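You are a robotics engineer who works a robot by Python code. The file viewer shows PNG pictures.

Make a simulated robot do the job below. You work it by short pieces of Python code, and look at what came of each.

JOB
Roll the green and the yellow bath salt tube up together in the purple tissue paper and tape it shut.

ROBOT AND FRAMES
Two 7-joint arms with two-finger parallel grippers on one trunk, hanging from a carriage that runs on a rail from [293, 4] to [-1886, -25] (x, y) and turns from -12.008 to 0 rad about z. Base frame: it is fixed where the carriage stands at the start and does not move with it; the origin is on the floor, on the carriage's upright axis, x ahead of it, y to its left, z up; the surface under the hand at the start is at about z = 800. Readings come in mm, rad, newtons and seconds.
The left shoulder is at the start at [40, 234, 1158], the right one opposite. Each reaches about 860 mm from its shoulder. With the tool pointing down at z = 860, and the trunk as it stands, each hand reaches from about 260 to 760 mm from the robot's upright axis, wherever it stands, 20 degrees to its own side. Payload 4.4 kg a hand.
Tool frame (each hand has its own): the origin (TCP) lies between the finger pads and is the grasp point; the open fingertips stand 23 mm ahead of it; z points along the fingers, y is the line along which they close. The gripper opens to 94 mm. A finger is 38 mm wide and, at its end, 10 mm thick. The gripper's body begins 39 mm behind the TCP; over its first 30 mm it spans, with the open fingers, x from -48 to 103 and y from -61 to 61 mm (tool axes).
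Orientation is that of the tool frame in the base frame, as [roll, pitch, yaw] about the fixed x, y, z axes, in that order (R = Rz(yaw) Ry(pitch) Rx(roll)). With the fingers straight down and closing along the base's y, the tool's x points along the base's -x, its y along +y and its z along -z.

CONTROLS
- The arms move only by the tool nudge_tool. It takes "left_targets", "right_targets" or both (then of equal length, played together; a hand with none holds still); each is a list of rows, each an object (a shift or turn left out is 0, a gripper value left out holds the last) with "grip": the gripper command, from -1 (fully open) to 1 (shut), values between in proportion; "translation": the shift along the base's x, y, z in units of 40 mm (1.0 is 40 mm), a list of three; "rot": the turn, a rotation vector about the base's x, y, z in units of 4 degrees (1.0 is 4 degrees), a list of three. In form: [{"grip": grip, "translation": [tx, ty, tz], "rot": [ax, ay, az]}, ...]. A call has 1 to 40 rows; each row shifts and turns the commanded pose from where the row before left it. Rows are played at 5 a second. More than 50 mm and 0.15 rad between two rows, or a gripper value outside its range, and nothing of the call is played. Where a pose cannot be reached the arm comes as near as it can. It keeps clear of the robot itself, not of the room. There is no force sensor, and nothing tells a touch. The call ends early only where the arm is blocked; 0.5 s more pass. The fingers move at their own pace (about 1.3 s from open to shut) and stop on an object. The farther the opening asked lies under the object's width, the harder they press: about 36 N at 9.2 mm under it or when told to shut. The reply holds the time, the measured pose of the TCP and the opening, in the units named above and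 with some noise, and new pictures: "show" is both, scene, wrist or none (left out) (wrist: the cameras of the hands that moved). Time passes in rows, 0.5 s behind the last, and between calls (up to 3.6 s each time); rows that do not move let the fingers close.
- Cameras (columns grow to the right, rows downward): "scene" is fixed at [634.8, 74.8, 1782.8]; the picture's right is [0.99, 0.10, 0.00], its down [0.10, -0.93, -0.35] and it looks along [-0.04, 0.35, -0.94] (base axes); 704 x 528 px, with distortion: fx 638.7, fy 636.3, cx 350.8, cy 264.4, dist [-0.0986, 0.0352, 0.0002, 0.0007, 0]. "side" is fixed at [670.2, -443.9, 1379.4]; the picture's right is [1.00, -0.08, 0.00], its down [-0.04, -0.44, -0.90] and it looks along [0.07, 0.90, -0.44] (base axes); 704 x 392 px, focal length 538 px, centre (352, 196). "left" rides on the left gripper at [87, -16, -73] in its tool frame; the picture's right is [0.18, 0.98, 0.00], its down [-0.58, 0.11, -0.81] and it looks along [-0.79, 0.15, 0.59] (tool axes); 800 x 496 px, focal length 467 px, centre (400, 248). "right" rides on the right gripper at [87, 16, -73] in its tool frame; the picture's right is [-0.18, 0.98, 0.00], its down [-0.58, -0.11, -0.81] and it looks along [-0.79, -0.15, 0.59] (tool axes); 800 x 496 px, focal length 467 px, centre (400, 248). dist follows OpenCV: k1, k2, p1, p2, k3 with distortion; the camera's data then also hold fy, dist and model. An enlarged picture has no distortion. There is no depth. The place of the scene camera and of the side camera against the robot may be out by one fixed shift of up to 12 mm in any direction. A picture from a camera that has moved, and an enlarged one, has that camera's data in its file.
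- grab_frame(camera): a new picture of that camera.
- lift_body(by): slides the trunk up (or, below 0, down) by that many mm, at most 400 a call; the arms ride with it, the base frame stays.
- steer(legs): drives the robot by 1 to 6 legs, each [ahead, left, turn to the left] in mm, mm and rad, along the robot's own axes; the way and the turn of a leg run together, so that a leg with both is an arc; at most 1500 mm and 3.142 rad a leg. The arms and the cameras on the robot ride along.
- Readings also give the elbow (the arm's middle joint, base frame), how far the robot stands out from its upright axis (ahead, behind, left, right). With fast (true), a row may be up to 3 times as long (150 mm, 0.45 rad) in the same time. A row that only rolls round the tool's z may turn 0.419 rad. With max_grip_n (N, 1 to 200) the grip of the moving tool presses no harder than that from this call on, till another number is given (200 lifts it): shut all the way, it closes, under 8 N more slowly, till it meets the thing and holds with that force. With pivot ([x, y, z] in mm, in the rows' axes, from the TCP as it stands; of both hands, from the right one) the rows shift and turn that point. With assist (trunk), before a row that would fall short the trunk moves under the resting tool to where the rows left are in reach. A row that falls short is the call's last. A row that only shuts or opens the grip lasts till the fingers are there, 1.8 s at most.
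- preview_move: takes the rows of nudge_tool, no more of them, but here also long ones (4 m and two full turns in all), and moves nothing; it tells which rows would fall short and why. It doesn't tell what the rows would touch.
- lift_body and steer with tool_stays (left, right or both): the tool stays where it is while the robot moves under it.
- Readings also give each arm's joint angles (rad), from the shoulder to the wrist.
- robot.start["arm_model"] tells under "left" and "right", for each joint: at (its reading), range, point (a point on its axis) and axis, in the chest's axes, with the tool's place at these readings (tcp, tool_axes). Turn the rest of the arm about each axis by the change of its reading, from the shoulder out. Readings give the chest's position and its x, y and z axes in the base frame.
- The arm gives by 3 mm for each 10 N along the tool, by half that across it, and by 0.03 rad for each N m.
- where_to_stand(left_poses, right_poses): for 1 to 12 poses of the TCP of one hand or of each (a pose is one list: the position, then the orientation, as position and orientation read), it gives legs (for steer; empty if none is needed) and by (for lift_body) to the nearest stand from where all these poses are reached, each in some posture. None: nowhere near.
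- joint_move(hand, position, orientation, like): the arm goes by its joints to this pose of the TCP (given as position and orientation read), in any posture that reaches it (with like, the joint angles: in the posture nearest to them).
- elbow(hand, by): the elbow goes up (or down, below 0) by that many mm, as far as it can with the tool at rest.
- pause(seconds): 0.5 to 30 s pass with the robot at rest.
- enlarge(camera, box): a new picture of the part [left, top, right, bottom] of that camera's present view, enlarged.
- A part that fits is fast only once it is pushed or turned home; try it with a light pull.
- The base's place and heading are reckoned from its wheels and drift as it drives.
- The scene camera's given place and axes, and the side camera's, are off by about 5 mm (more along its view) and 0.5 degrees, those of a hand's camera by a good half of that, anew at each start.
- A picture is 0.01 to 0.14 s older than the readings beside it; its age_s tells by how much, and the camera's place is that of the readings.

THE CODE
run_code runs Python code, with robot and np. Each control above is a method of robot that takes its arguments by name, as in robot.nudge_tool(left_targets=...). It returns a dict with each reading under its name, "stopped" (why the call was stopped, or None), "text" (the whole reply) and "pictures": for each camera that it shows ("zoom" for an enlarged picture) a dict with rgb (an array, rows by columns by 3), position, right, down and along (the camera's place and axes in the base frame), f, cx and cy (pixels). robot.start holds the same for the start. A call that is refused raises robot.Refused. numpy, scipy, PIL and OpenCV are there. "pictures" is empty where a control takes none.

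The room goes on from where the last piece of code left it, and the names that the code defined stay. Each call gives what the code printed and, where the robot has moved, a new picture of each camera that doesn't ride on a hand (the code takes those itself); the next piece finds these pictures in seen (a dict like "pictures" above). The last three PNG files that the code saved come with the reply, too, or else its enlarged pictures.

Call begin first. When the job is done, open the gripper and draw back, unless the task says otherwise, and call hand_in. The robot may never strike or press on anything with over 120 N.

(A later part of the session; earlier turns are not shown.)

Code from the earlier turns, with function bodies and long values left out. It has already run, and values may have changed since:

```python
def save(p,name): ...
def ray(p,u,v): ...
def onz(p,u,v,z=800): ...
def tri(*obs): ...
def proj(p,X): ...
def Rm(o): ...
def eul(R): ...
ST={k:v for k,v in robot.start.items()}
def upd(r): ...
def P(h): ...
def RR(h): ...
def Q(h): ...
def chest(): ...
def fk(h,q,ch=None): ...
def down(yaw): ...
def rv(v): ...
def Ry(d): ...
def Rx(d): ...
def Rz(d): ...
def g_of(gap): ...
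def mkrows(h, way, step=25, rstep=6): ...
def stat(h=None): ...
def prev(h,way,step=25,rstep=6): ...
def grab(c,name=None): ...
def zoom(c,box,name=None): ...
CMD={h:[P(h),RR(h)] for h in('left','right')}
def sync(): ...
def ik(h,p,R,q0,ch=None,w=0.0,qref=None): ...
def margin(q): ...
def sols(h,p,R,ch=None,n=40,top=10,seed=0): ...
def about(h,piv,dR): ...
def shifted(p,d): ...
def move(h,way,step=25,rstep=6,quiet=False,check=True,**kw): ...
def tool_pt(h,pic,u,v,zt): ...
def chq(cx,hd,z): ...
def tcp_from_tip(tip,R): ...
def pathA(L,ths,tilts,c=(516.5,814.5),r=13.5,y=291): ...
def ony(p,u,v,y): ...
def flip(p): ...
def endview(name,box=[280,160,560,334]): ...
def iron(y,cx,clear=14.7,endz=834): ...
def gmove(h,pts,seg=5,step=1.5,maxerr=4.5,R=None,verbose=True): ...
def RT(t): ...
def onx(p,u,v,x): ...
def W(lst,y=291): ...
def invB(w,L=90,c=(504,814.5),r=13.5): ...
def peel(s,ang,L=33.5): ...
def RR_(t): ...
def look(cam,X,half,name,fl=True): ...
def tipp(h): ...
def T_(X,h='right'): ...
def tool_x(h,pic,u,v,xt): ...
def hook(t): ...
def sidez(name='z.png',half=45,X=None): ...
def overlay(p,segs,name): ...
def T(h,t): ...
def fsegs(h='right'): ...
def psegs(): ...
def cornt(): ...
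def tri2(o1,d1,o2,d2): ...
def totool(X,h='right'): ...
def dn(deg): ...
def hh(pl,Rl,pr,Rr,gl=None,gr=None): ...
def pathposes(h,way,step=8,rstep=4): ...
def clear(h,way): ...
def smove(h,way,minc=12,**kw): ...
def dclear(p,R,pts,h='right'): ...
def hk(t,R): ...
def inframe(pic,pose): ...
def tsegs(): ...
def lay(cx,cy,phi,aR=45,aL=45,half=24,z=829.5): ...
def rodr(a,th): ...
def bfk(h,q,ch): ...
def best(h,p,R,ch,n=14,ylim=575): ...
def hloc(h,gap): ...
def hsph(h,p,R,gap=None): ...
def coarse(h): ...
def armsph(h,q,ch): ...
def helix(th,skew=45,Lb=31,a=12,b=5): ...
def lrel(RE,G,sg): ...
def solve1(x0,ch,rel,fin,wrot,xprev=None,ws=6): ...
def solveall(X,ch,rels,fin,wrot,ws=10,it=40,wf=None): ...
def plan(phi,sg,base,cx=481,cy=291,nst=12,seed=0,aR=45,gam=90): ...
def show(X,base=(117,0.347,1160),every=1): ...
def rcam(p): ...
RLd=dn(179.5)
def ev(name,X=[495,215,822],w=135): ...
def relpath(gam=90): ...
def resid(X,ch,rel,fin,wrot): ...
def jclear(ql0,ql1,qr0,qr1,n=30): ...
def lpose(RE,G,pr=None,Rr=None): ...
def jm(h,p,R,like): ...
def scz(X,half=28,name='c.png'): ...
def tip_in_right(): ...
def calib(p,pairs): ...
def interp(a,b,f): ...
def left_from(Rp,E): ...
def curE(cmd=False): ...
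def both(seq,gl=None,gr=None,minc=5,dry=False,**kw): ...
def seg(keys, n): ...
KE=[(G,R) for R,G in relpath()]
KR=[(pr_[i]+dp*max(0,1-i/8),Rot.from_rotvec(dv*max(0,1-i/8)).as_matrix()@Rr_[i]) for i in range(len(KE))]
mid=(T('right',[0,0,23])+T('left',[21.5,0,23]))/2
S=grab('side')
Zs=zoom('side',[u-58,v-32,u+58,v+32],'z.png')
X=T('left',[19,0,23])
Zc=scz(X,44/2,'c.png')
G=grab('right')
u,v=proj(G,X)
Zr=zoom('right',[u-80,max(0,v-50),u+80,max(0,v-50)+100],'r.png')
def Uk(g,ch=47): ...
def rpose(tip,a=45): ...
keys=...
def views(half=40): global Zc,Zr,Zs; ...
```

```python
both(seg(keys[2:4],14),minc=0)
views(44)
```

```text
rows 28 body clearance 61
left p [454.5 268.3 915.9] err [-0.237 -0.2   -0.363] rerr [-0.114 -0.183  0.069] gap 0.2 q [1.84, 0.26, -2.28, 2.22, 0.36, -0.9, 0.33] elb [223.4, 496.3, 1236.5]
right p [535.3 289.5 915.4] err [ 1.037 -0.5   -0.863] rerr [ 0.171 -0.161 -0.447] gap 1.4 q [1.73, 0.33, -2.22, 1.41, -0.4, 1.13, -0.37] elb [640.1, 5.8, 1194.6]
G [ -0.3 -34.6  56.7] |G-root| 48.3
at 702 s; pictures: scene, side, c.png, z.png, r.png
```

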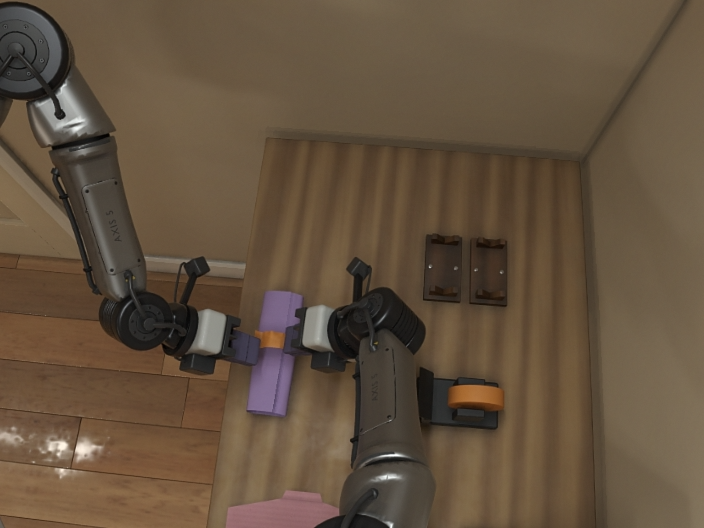

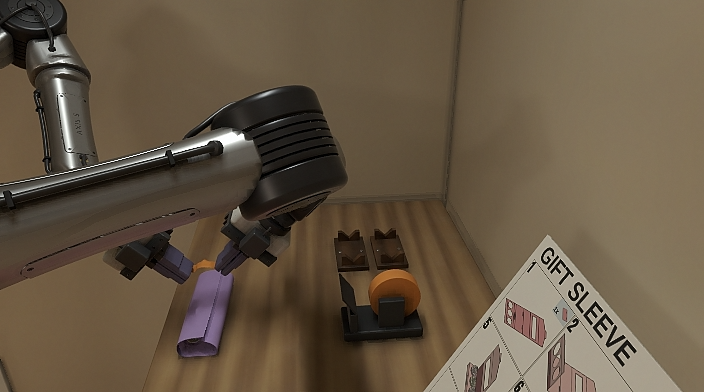

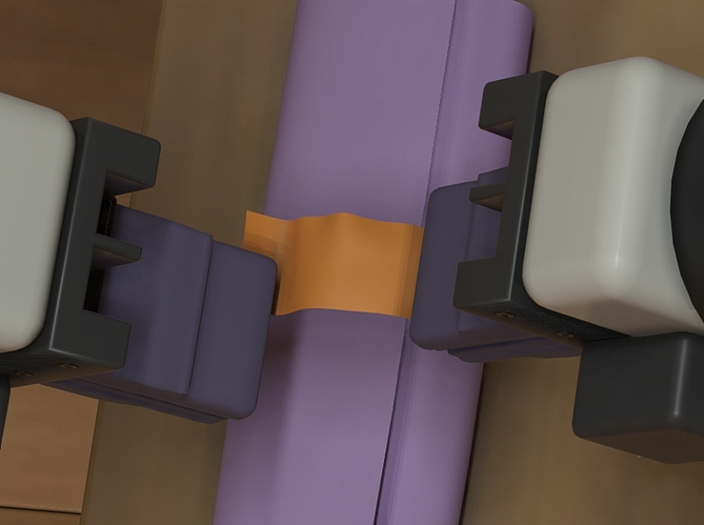

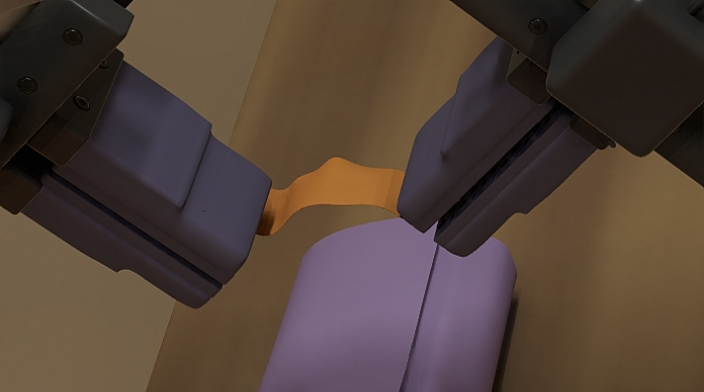

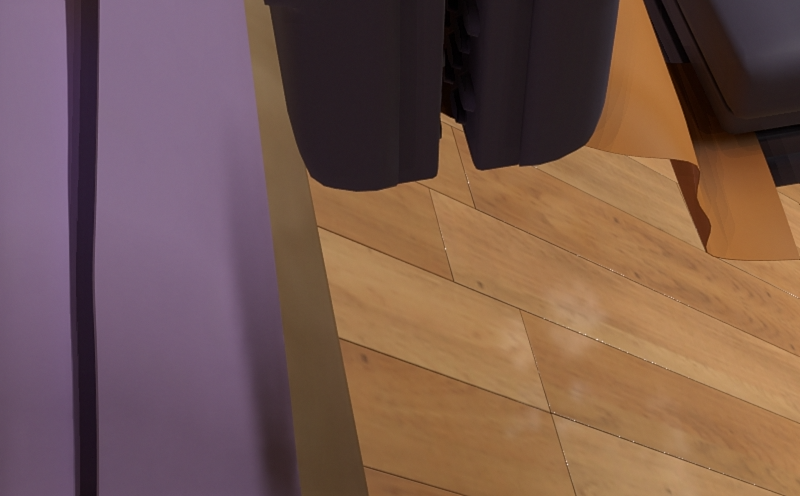

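```python
RLl=CMD['left'][1].copy();RRl=CMD['right'][1].copy()
def tipsnow(): return T('left',[21.5,0,23]),T('right',[0,0,23])
def gotips(tl,tr,n,comp=True,Rl=None,Rr=None,**kw):
    Rl=CMD['left'][1] if Rl is None else Rl;Rr=CMD['right'][1] if Rr is None else Rr
    a=[(CMD[h][0].copy(),CMD[h][1].copy()) for h in ('left','right')]
    b=[(np.array(tl,float)-Rl@np.array([21.5,0,23]),Rl),(np.array(tr,float)-Rr@np.array([0,0,23.]),Rr)]
    both([(interp(a[0],b[0],i/n),interp(a[1],b[1],i/n)) for i in range(1,n+1)],minc=0,**kw);print('tips',*tipsnow())
print(tipsnow())
gotips([467.5,289,845],[517,290,843],16)
def views(half=34):
    global Zc,Zs,Zr
    mid=(T('right',[0,0,23])+T('left',[21.5,0,23]))/2
    Zc=scz(mid,half)
    S=grab('side');u,v=proj(shifted(S,[-5,-11.5,0]),mid);Zs=zoom('side',[u-48,v-25,u+48,v+29],'z.png')
    Zr=flip(zoom('right',[230,0,560,204]));save(Zr,'r.png')
views()
```

```text
(array([470.789, 289.787, 899.646]), array([519.083, 289.675, 899.091]))
rows 16 body clearance 61
left p [450.3 265.9 863.4] err [-0.937 -1.6    2.137] rerr [-0.    -0.298 -0.046] gap 0.2 q [1.65, 0.29, -2.26, 2.16, 0.26, -0.96, 0.26] elb [222.2, 507.8, 1165.0]
right p [533.2 289.2 857.8] err [-0.063 -0.8   -1.463] rerr [ 0.115  0.011 -0.447] gap 1.4 q [1.59, 0.32, -2.18, 1.33, -0.48, 1.11, -0.39] elb [641.0, 10.6, 1147.1]
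G [ -2.4 -39.5  54.5] |G-root| 50.6
tips [466.665 287.387 847.221] [516.934 289.359 841.54 ]
at 706 s; pictures: scene, side, c.png, z.png, r.png
```

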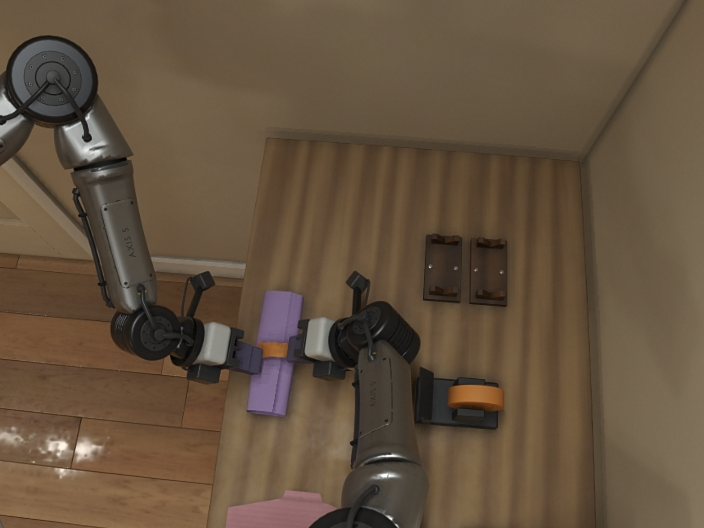

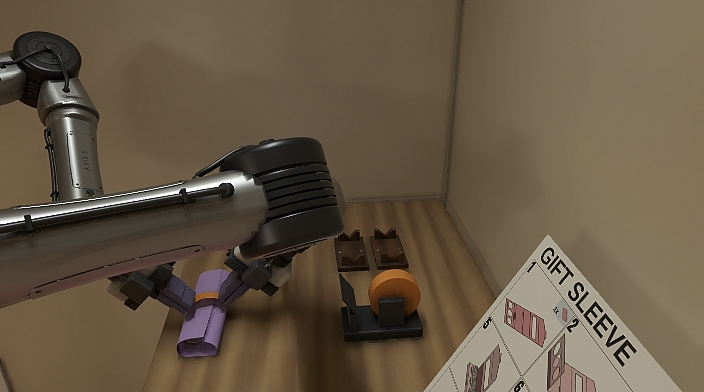

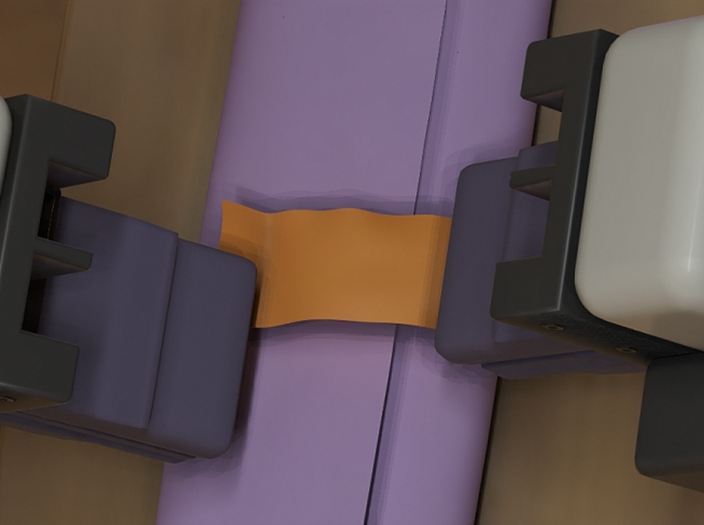

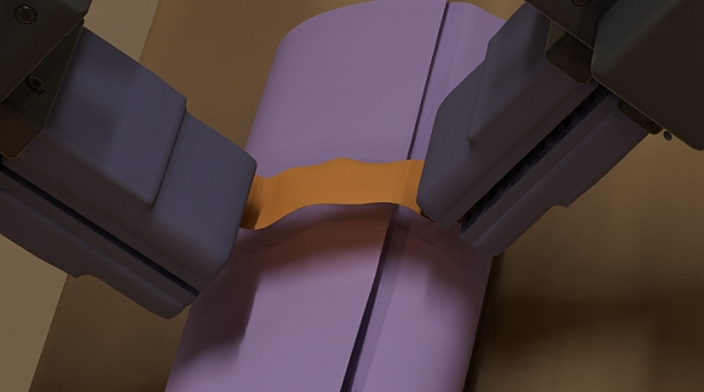

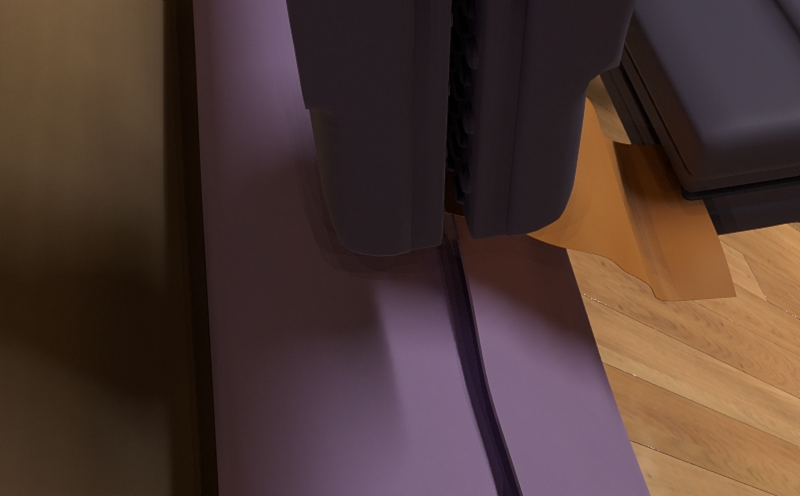

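```python
Rz_=inframe(Zr,(P('right'),RR('right')))
Rc=calib(Rz_,[([19,1.5,23],(440,246)),([19,-1.5,23],(470,238))])
def toworld(p,pose):
    q=dict(p);q['position']=pose[0]+pose[1]@np.array(p['position'])
    for k in ('right','down','along'): q[k]=pose[1]@np.array(p[k])
    return q
Rw=toworld(Rc,(P('right'),RR('right')))
for uv in [(460,240),(490,400),(520,492)]: print('seam',onz(Rw,*uv,832),onz(Rw,*uv,834))
print('+x side',onz(Rw,205,300,815))
tl,tr=tipsnow()
Sw=calib(Zs,[(T('right',[-19,-1.5,23]),(437,226)),(T('left',[-19,-1.5,23]),(202,290))])
for uv in [(392,207),(377,275)]: print('seam side',onz(Sw,*uv,832))
for uv in [(245,229),(300,207),(345,204),(392,204),(418,212)]: print('tape near edge',ony(Sw,*uv,278))
```

```text
shift [-2.192 -0.622] res [ 0.7 -1.7 -0.7  1.7]
seam [501.279 295.554 832.   ] [504.374 298.094 834.   ]
seam [504.26  316.924 832.   ] [507.262 318.796 834.   ]
seam [503.476 326.35  832.   ] [506.502 327.928 834.   ]
+x side [527.325 302.406 815.   ]
shift [-4.889  9.279] res [ 9.7 -0.6 -9.4  0.6]
seam side [499.525 292.69  832.   ]
seam side [499.827 267.846 832.   ]
tape near edge [470.222 278.    838.726]
tape near edge [482.853 278.    843.931]
tape near edge [492.695 278.    844.138]
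tape near edge [502.897 278.    843.508]
tape near edge [508.32  278.    840.994]
at 706 s; pictures: none, as the robot has not moved
```

```python
gotips([468.5,290,834],[519.5,290.5,829.5],10)
views()
```

```text
rows 10 body clearance 63
left p [452.2 267.1 851.8] err [-0.037 -1.4    1.537] rerr [ 0.    -0.298  0.069] gap 0.2 q [1.62, 0.29, -2.26, 2.14, 0.23, -0.95, 0.25] elb [221.7, 507.0, 1157.3]
right p [535.4 292.1 844.4] err [-0.363  1.6   -1.363] rerr [ 0.115  0.011 -0.447] gap 1.4 q [1.56, 0.31, -2.18, 1.29, -0.49, 1.12, -0.4] elb [635.3, 13.6, 1133.5]
G [ -4.  -41.1  53.5] |G-root| 51.3
tips [468.522 288.62  835.621] [519.134 292.259 828.14 ]
at 708 s; pictures: scene, side, c.png, z.png, r.png
```

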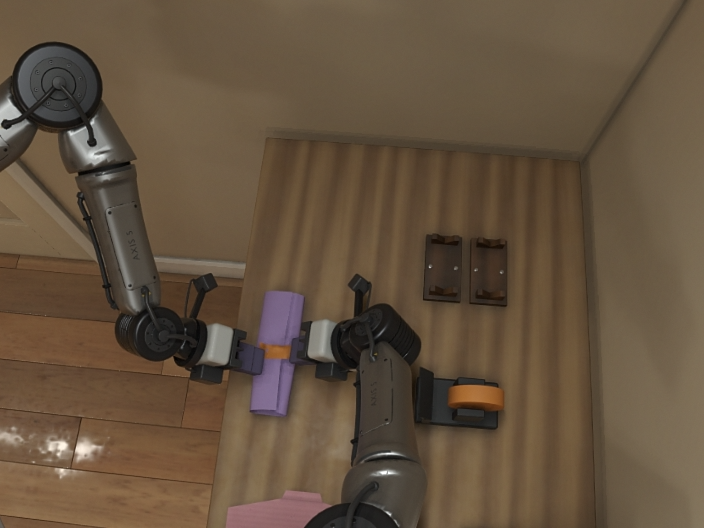

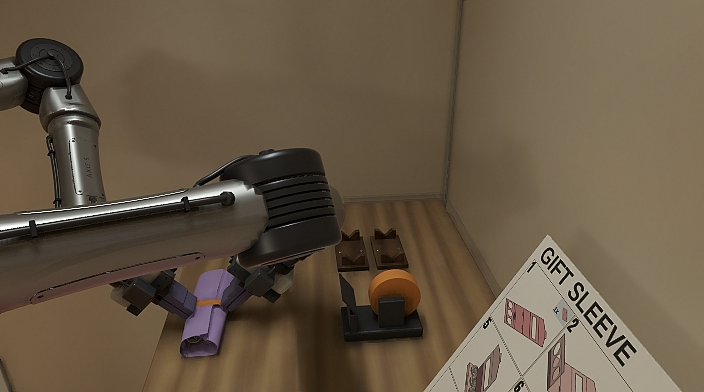

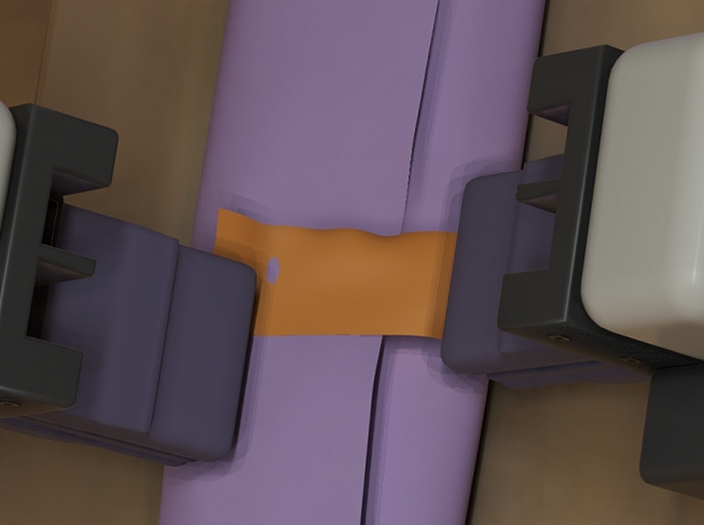

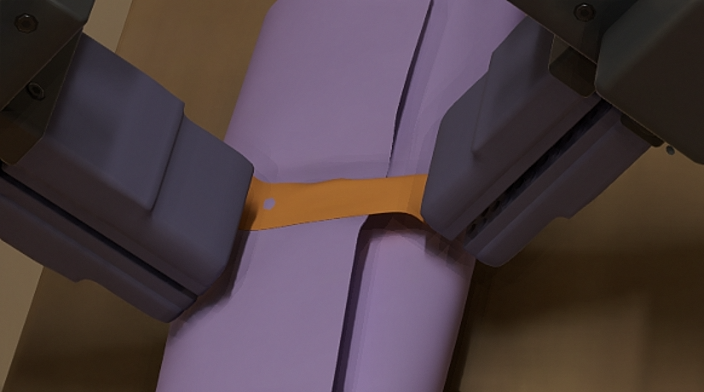

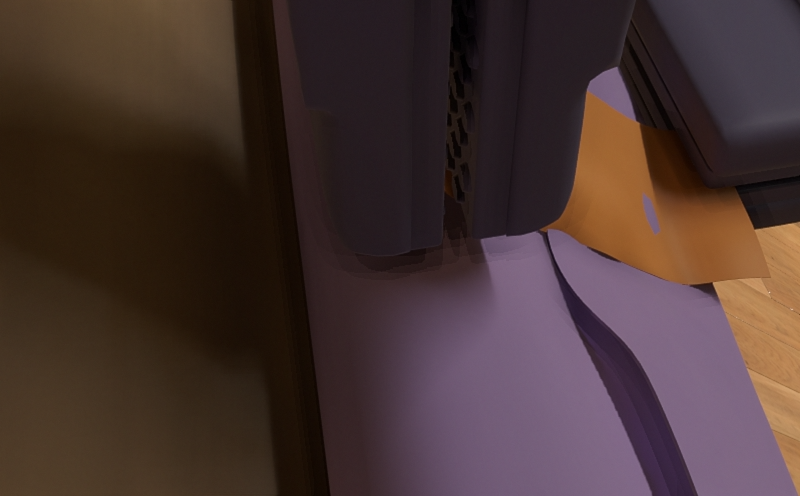

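```python
zl=CMD['left'][1][:,2].copy()
move('left',[(None,None,g_of(6))]*5+[(CMD['left'][0]+np.array([-5,0,1.5]),None)],step=1.2)
views()
Zl=look('left',T('left',[19,0,26]),70,'l.png',fl=True)
```

```text
left p [447.6 267.3 852. ] err [ 0.363 -1.2    0.237] rerr [0.114 0.161 0.069] gap 6.2 q [1.62, 0.3, -2.27, 2.15, 0.23, -0.96, 0.25] elb [222.4, 510.7, 1157.0]
px 418 85
at 711 s; pictures: scene, side, z.png, r.png, l.png
```

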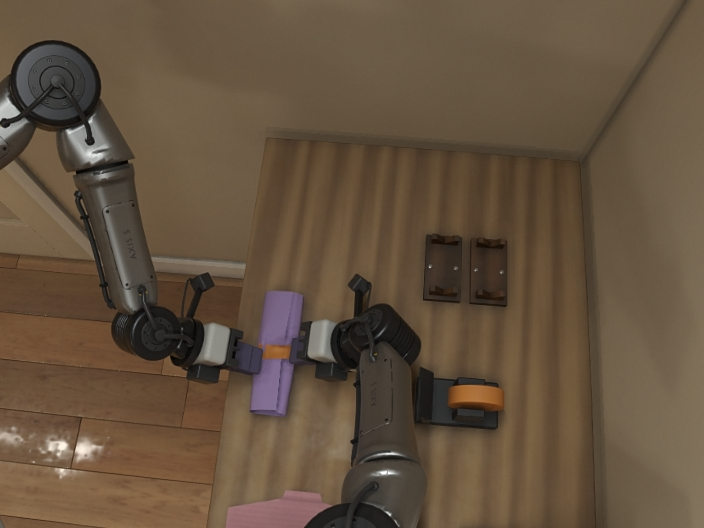

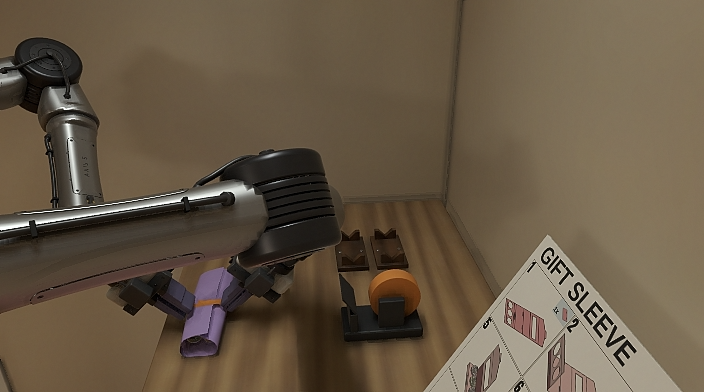

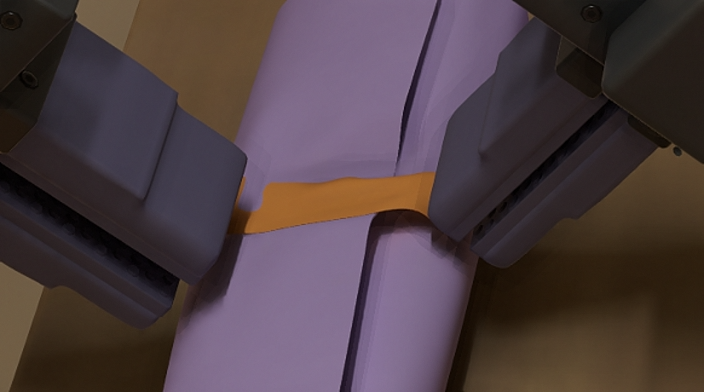

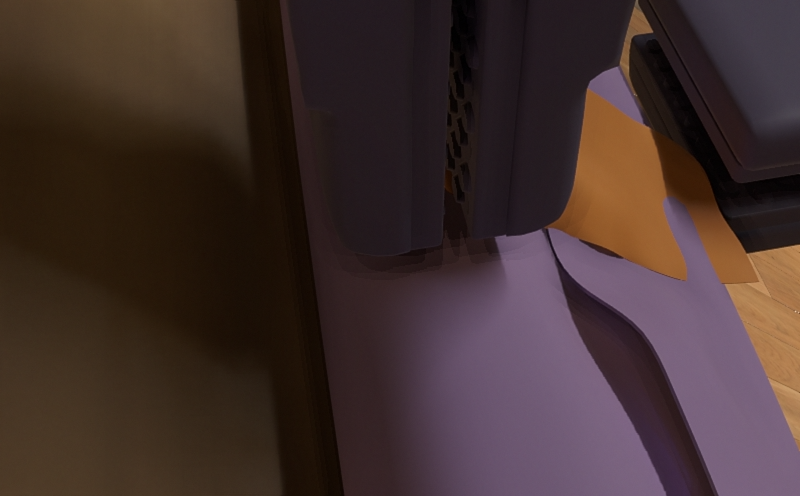

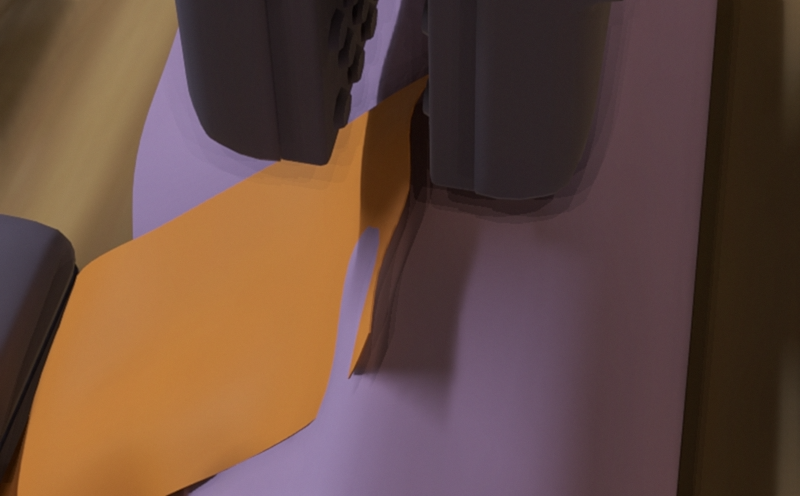

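```python
move('left',[(CMD['left'][0]+np.array([-10,0,2]),None)],step=1.5)
Zl=look('left',[470,290,833],80,'l0.png',fl=True)
move('left',[(CMD['left'][0]+np.array([-8,0,18]),None)],step=3)
Zl=look('left',[485,290,833],100,'l.png',fl=True)
def sz(X=[492,290,830],w=42):
    S=grab('side');u,v=proj(shifted(S,[-5,-11.5,0]),X);return zoom('side',[u-w,v-w*0.55,u+w,v+w*0.57],'z.png')
Zs=sz()
```

```text
left p [438.  267.8 856.3] err [ 0.763 -0.7    2.537] rerr [-0.     0.161  0.069] gap 6.2 q [1.62, 0.32, -2.27, 2.19, 0.22, -0.98, 0.25] elb [214.2, 512.1, 1155.9]
px 445 56
left p [429.  266.7 873.5] err [-0.237 -1.8    1.737] rerr [0.114 0.161 0.069] gap 6.2 q [1.66, 0.34, -2.26, 2.24, 0.25, -0.99, 0.25] elb [209.5, 518.0, 1170.8]
px 453 -1
at 714 s; pictures: scene, side, l0.png, l.png, z.png
```

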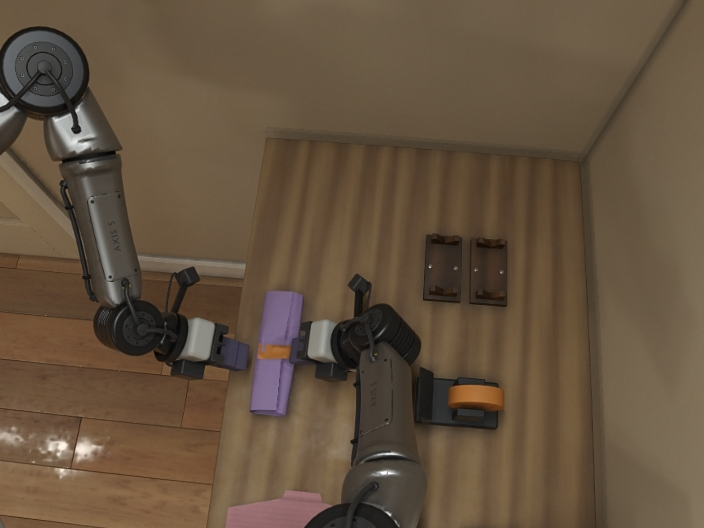

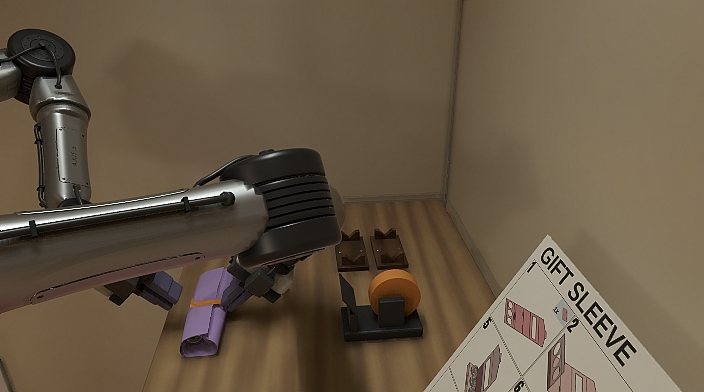

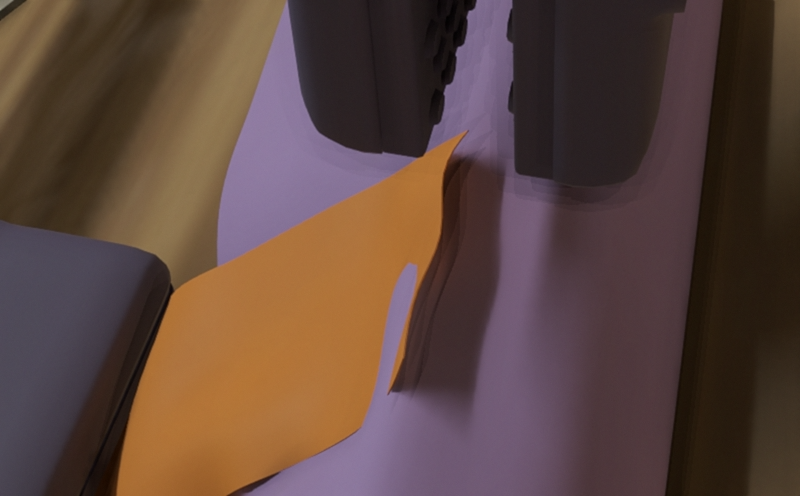

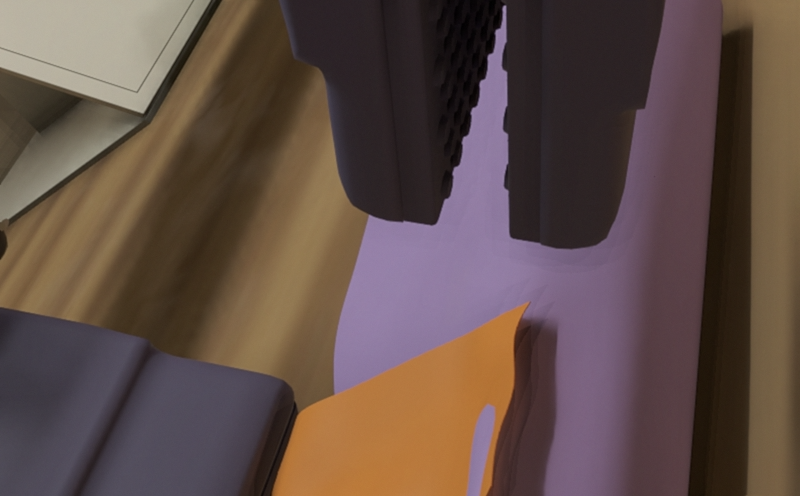

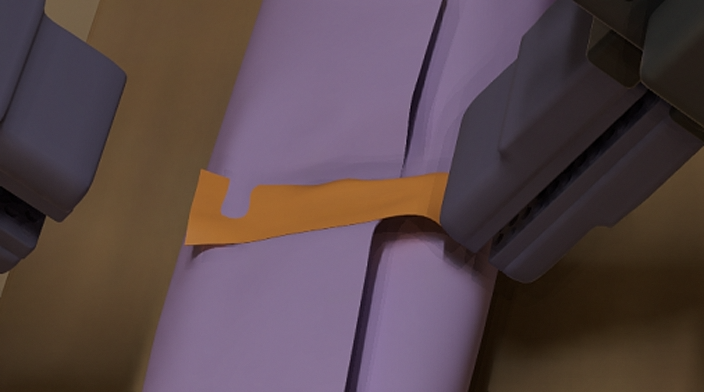

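```python
RLq=Ry(-12)@dn(179.5)
def ltip(tip,R): return np.array(tip,float)-R@np.array([0,0,23.])
for t in (-25,-12,0):
    R=Ry(t)@dn(179.5);print(t,[round(hh(ltip([x,290,829],R),R,P('right'),RR('right'),0.3,1.4)[0]) for x in (475,485,492)])
    a,ra=hsph('left',ltip([488,290,829],R),R,0.3);b,rb=hsph('right',P('right'),RR('right'));D=np.linalg.norm(a[:,None]-b[None],axis=2)-ra[:,None]-rb[None];D[:20,:20]=99;print('  bodies',D.min())
S=grab('side');Ze=zoom('side',[160,318,240,364],'z.png')
Zc=scz([490,290,830],75)
```

```text
-25 [22, 12, 6]
  bodies 29.119501690839513
-12 [20, 10, 3]
  bodies 9.397444361220394
0 [4, -6, -12]
  bodies -8.488804900043242
at 714 s; pictures: z.png, c.png
```

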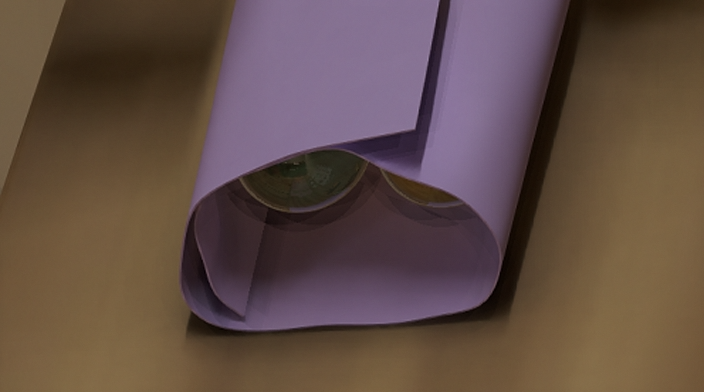

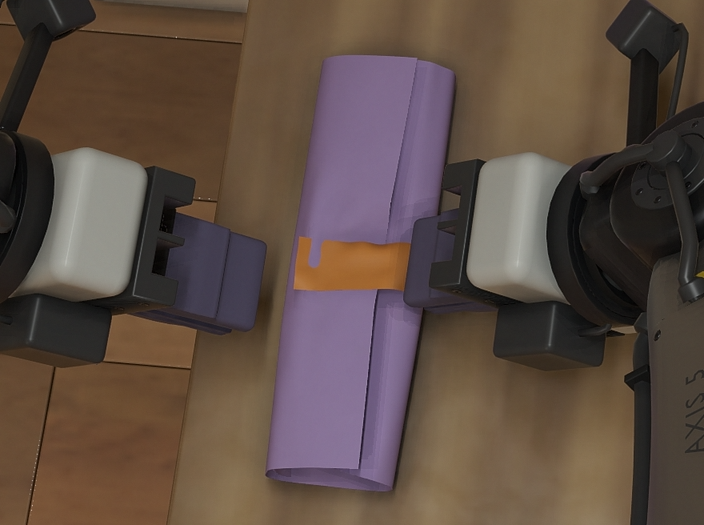

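```python
def rtip(t,R=None):
    R=CMD['right'][1] if R is None else R;return np.array(t,float)-R@np.array([0,0,23.])
move('left',[(CMD['left'][0]+np.array([-5,5,10]),None,1.0)],step=4,max_grip_n=20)
gmove('right',[rtip([525.5,290,831])],seg=3,step=1.0,maxerr=4.5)
Zs=sz();save(Zs,'z0.png')
gmove('right',[rtip([527,290,826]),rtip([526,290,821])],seg=3,step=1.0,maxerr=4.5)
print(T('right',[0,0,23]))
Zs=sz()
Zr=flip(zoom('right',[230,0,560,204]));save(Zr,'r.png')
```

```text
left p [424.9 270.7 883.8] err [ 0.663 -2.8    2.037] rerr [0.114 0.161 0.069] gap 0.0 q [1.68, 0.36, -2.26, 2.26, 0.27, -0.99, 0.24] elb [204.1, 521.5, 1180.3]
   [538.  291.2 844.8] [ 0.237  0.867 -1.463]
   [538.8 290.2 845.4] [-0.963  0.033 -1.363]
   [542.4 290.  846.4] [ 0.637 -0.    -0.863]
   [542.5 288.7 843.4] [-0.013 -1.3   -1.363]
   [542.  289.2 842.1] [-1.263 -0.8   -0.163]
   [542.1 290.4 838.9] [-0.663  0.4   -0.863]
   [541.8 289.5 836.7] [-0.463 -0.5   -0.563]
[525.534 289.659 820.44 ]
at 722 s; pictures: scene, side, z0.png, z.png, r.png
```

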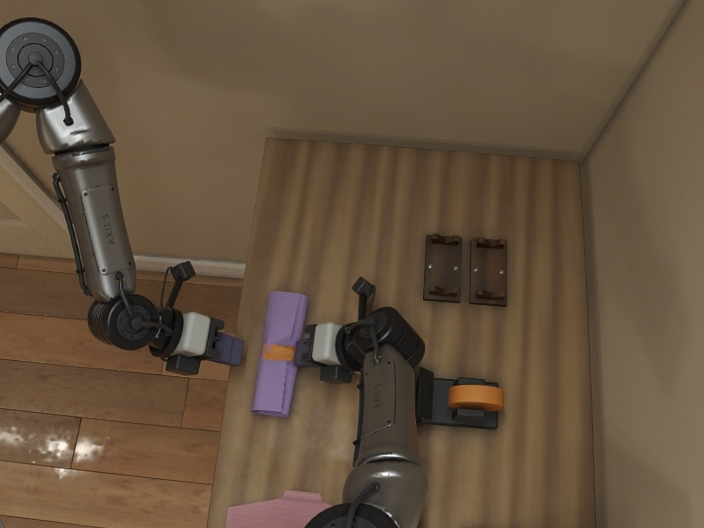

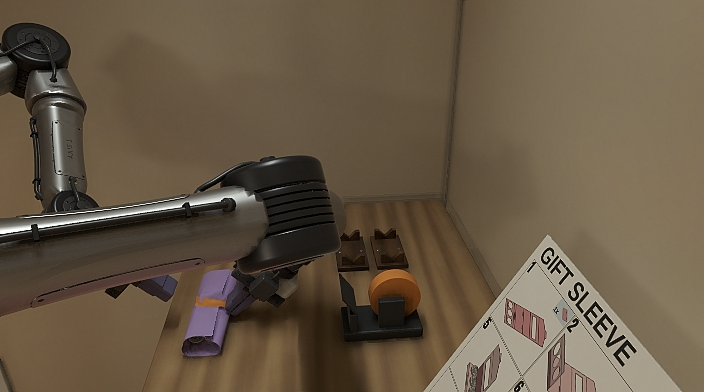

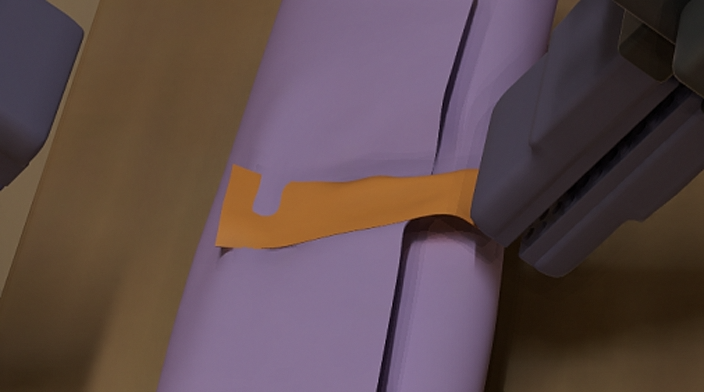

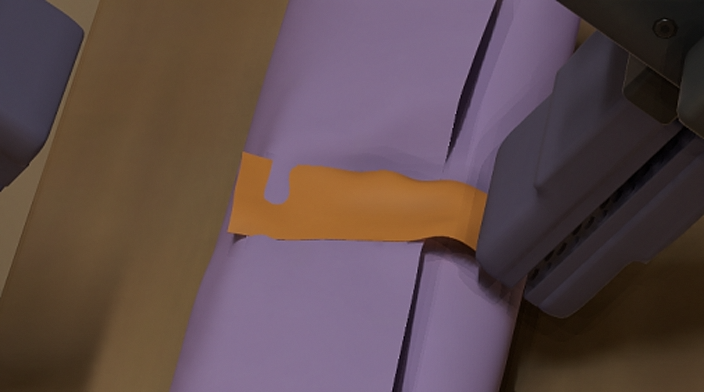

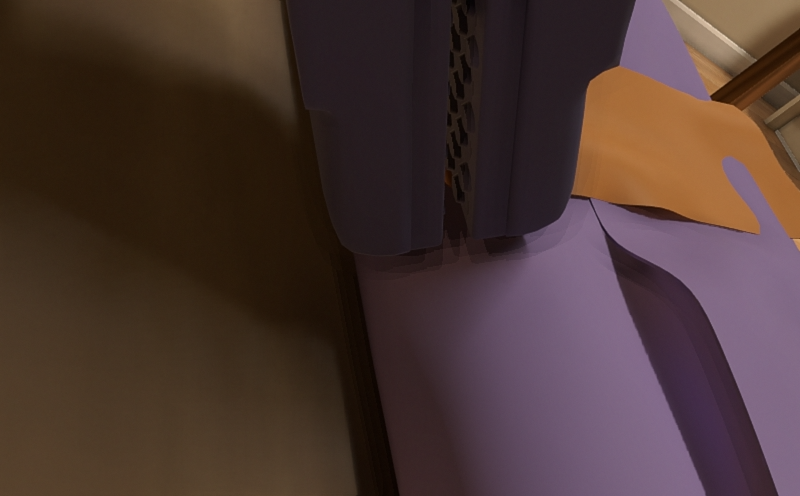

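```python
def scam(p): return shifted(p,-4.9*np.array(p['right'])+9.3*np.array(p['down']))
print('before',ony(scam(Ze),372,168,227),ony(scam(Ze),302,165,227))
Ze=zoom('side',[160,318,240,364],'e.png')
way=[([450,285,915],Ry(-25)@dn(135)),([470,290,905],Ry(-8)@dn(179.5)),([488,290,880],RLd)]
print(clear('left',way));prev('left',way)
smove('left',way[:2],minc=5,step=12,rstep=5)
Zs=sz(X=[505,290,870],w=90)
grab('left','l.png');
```

```text
before [487.548 227.    806.747] [475.197 227.    808.324]
(np.float64(8.465938228548943), np.int64(24), np.int64(36), array([488., 290., 880.]))
every row is in reach
hand-hand clearance 43 (np.int64(3), np.int64(28), array([470., 290., 905.])) final eul deg [180.   8. 179.]
left p [468.8 289.2 907.1] err [-1.2 -0.8  2.1] rerr [-0.101  0.266 -0.002] gap 0.0 q [1.66, 0.29, -1.94, 1.87, 1.43, -1.13, 0.91] elb [228.1, 501.7, 1179.4]
at 727 s; pictures: scene, side, e.png, z.png, l.png
```

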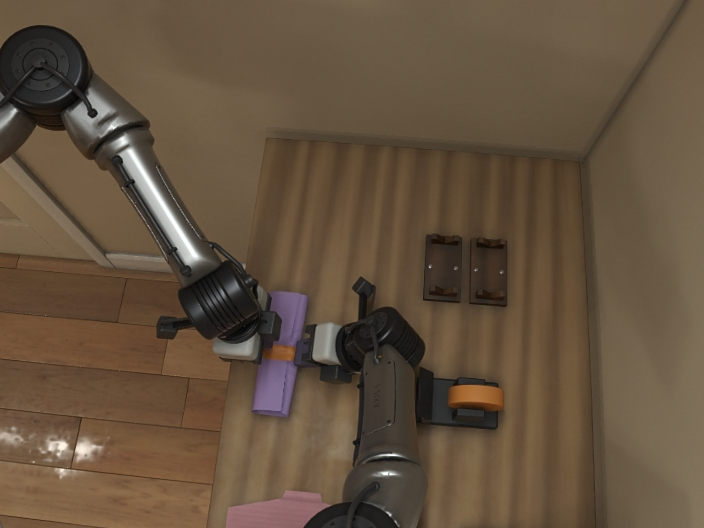

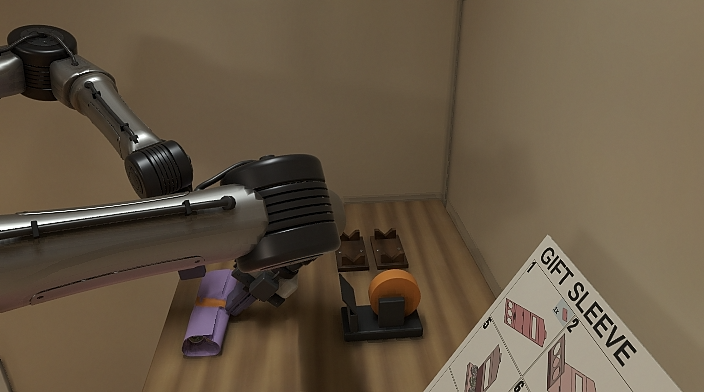

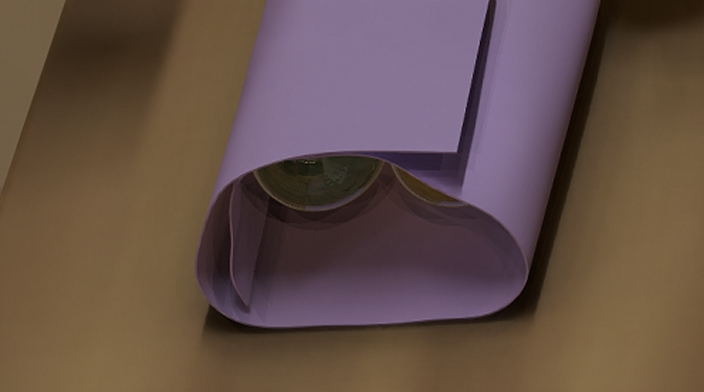

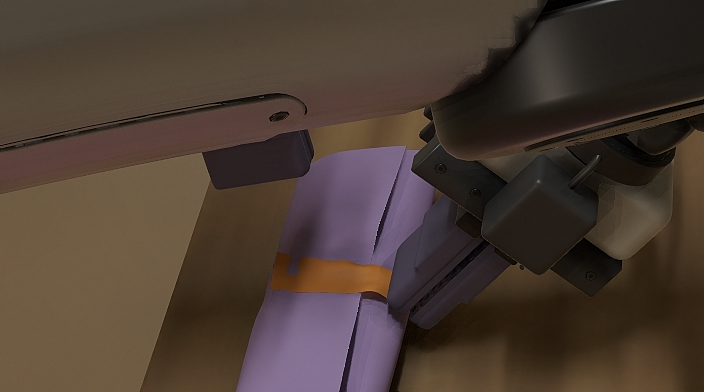

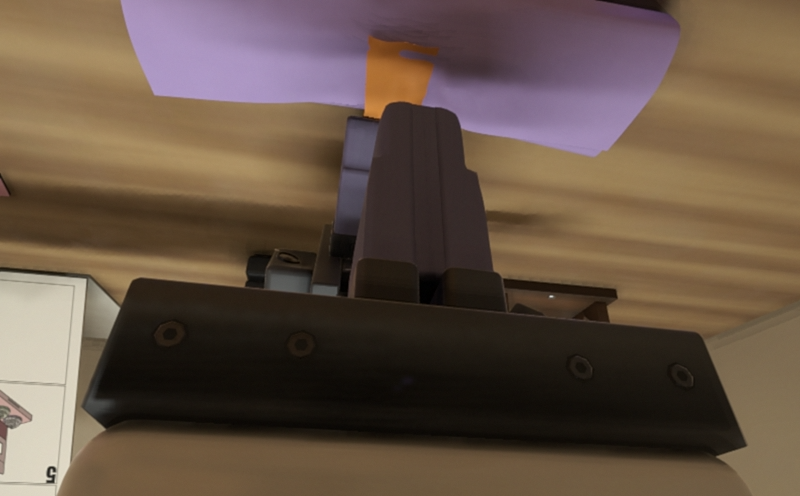

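```python
Gl=grab('left');print([onz(shifted(Gl,-2.0*RR('left')[:,1]),*uv,834) for uv in ((370,37),(437,48),(365,112))])
smove('left',[([484,290,880],RLd),([489,290,864],RLd)],minc=-8,step=4,rstep=3)
Zs=sz(X=[505,290,855],w=70);save(Zs,'z0.png')
print(P('right')-CMD['right'][0])
gmove('left',[[490,290,854],[490,290,849]],seg=3.5,step=1.2,maxerr=4)
stat()
Zs=sz()
Zr=flip(zoom('right',[230,0,560,204]));save(Zr,'r.png')
```

```text
[array([474.034, 275.127, 834.   ]), array([473.901, 297.419, 834.   ]), array([507.456, 277.142, 834.   ])]
hand-hand clearance 0 (np.int64(24), np.int64(36), array([489., 290., 864.])) final eul deg [180.   0. 180.]
left p [489.9 288.2 865.3] err [ 0.9 -1.8  1.3] rerr [-0.15  -0.171 -0.05 ] gap 0.0 q [1.57, 0.19, -1.96, 1.68, 1.53, -1.18, 0.78] elb [258.3, 479.2, 1149.6]
[-0.563 -0.5   -0.463]
   [490.  288.6 863.4] [ 0.667 -1.4    2.733]
   [489.8 289.6 858.6] [ 0.133 -0.4    1.267]
   [491.2 288.1 857.4] [ 1.2 -1.9  3.4]
   [491.2 289.3 853.9] [ 1.2 -0.7  2.4]
   [492.3 288.8 852.8] [ 2.3 -1.2  3.8]
left p [492.3 288.8 852.8] err [ 2.3 -1.2  3.8] rerr [-0.21  -0.514  0.064] gap 0.0 q [1.55, 0.19, -1.96, 1.66, 1.51, -1.17, 0.78] elb [253.8, 476.7, 1140.8]
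right p [542.2 288.2 835.9] err [-0.063 -1.8   -1.363] rerr [ 0.23   0.239 -0.504] gap 1.4 q [1.53, 0.31, -2.18, 1.25, -0.5, 1.13, -0.43] elb [637.2, 15.4, 1125.9]
at 734 s; pictures: scene, side, z0.png, z.png, r.png
```

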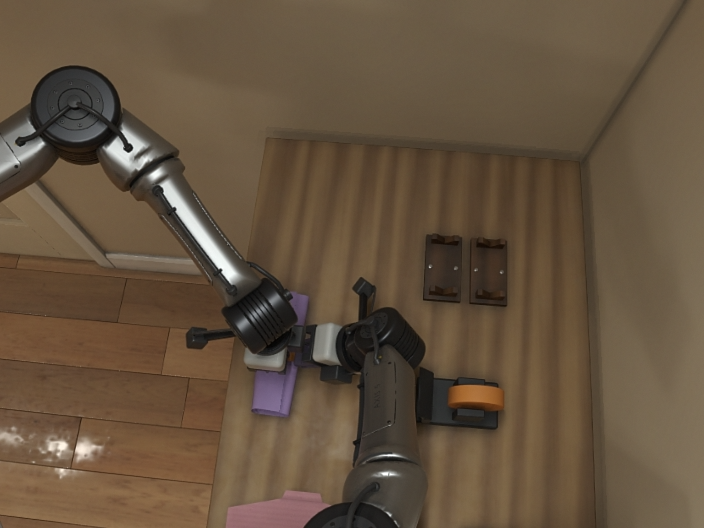

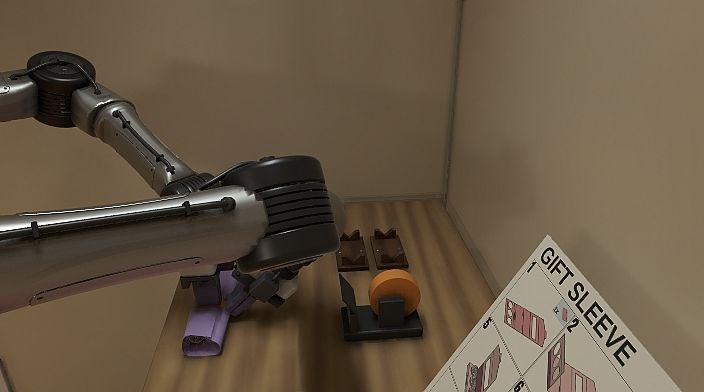

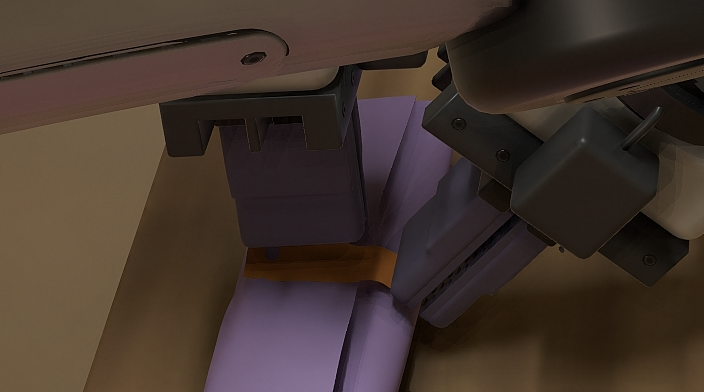

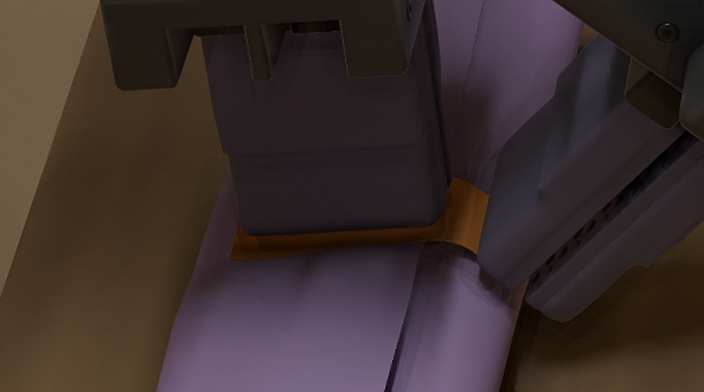

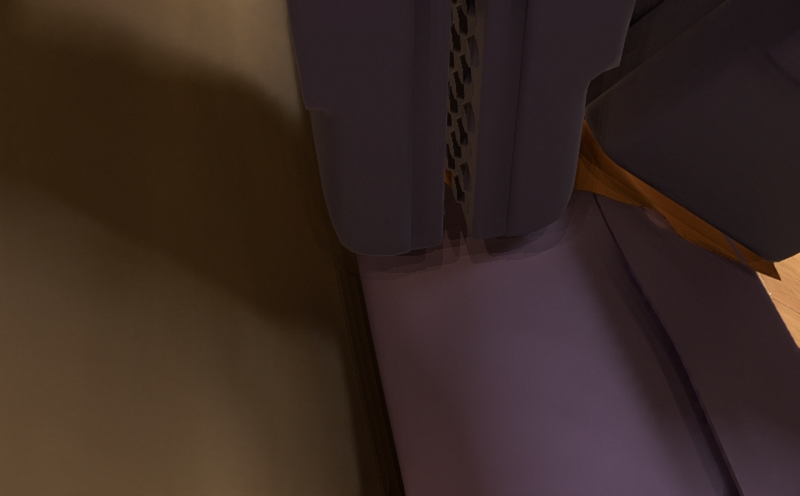

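```python
gmove('left',[[489,290,848]],seg=3.5,step=1.0,maxerr=6)
yr=CMD['right'][1][:,1];p0=CMD['right'][0].copy()
move('right',[(p0+yr*1.0,None,g_of(5)),(p0+yr*2,None,g_of(8)),(p0+yr*3+np.array([1,0,0]),None,g_of(12)),(None,None),(None,None),(None,None)],step=3)
Zs=sz(X=[515,290,825],w=36);save(Zs,'z0.png')
Zr=flip(zoom('right',[230,0,560,204]));save(Zr,'r0.png')
move('right',[(CMD['right'][0]+np.array([7,0,0]),None)],step=1.2)
Zs=sz(X=[515,290,825],w=36)
```

```text
[490.1 287.7 852.2] [ 1.1 -2.3  4.2]
right p [545.5 290.3 834.2] err [ 0.115  0.3   -0.942] rerr [-0.342  0.357 -0.562] gap 11.7 q [1.52, 0.3, -2.18, 1.24, -0.5, 1.15, -0.43] elb [635.8, 13.7, 1127.7]
right p [553.6 289.4 834.3] err [ 1.215 -0.6   -0.842] rerr [-0.342  0.357 -0.562] gap 11.7 q [1.52, 0.3, -2.18, 1.21, -0.5, 1.17, -0.44] elb [635.5, 15.1, 1124.1]
at 739 s; pictures: scene, side, z0.png, r0.png, z.png
```

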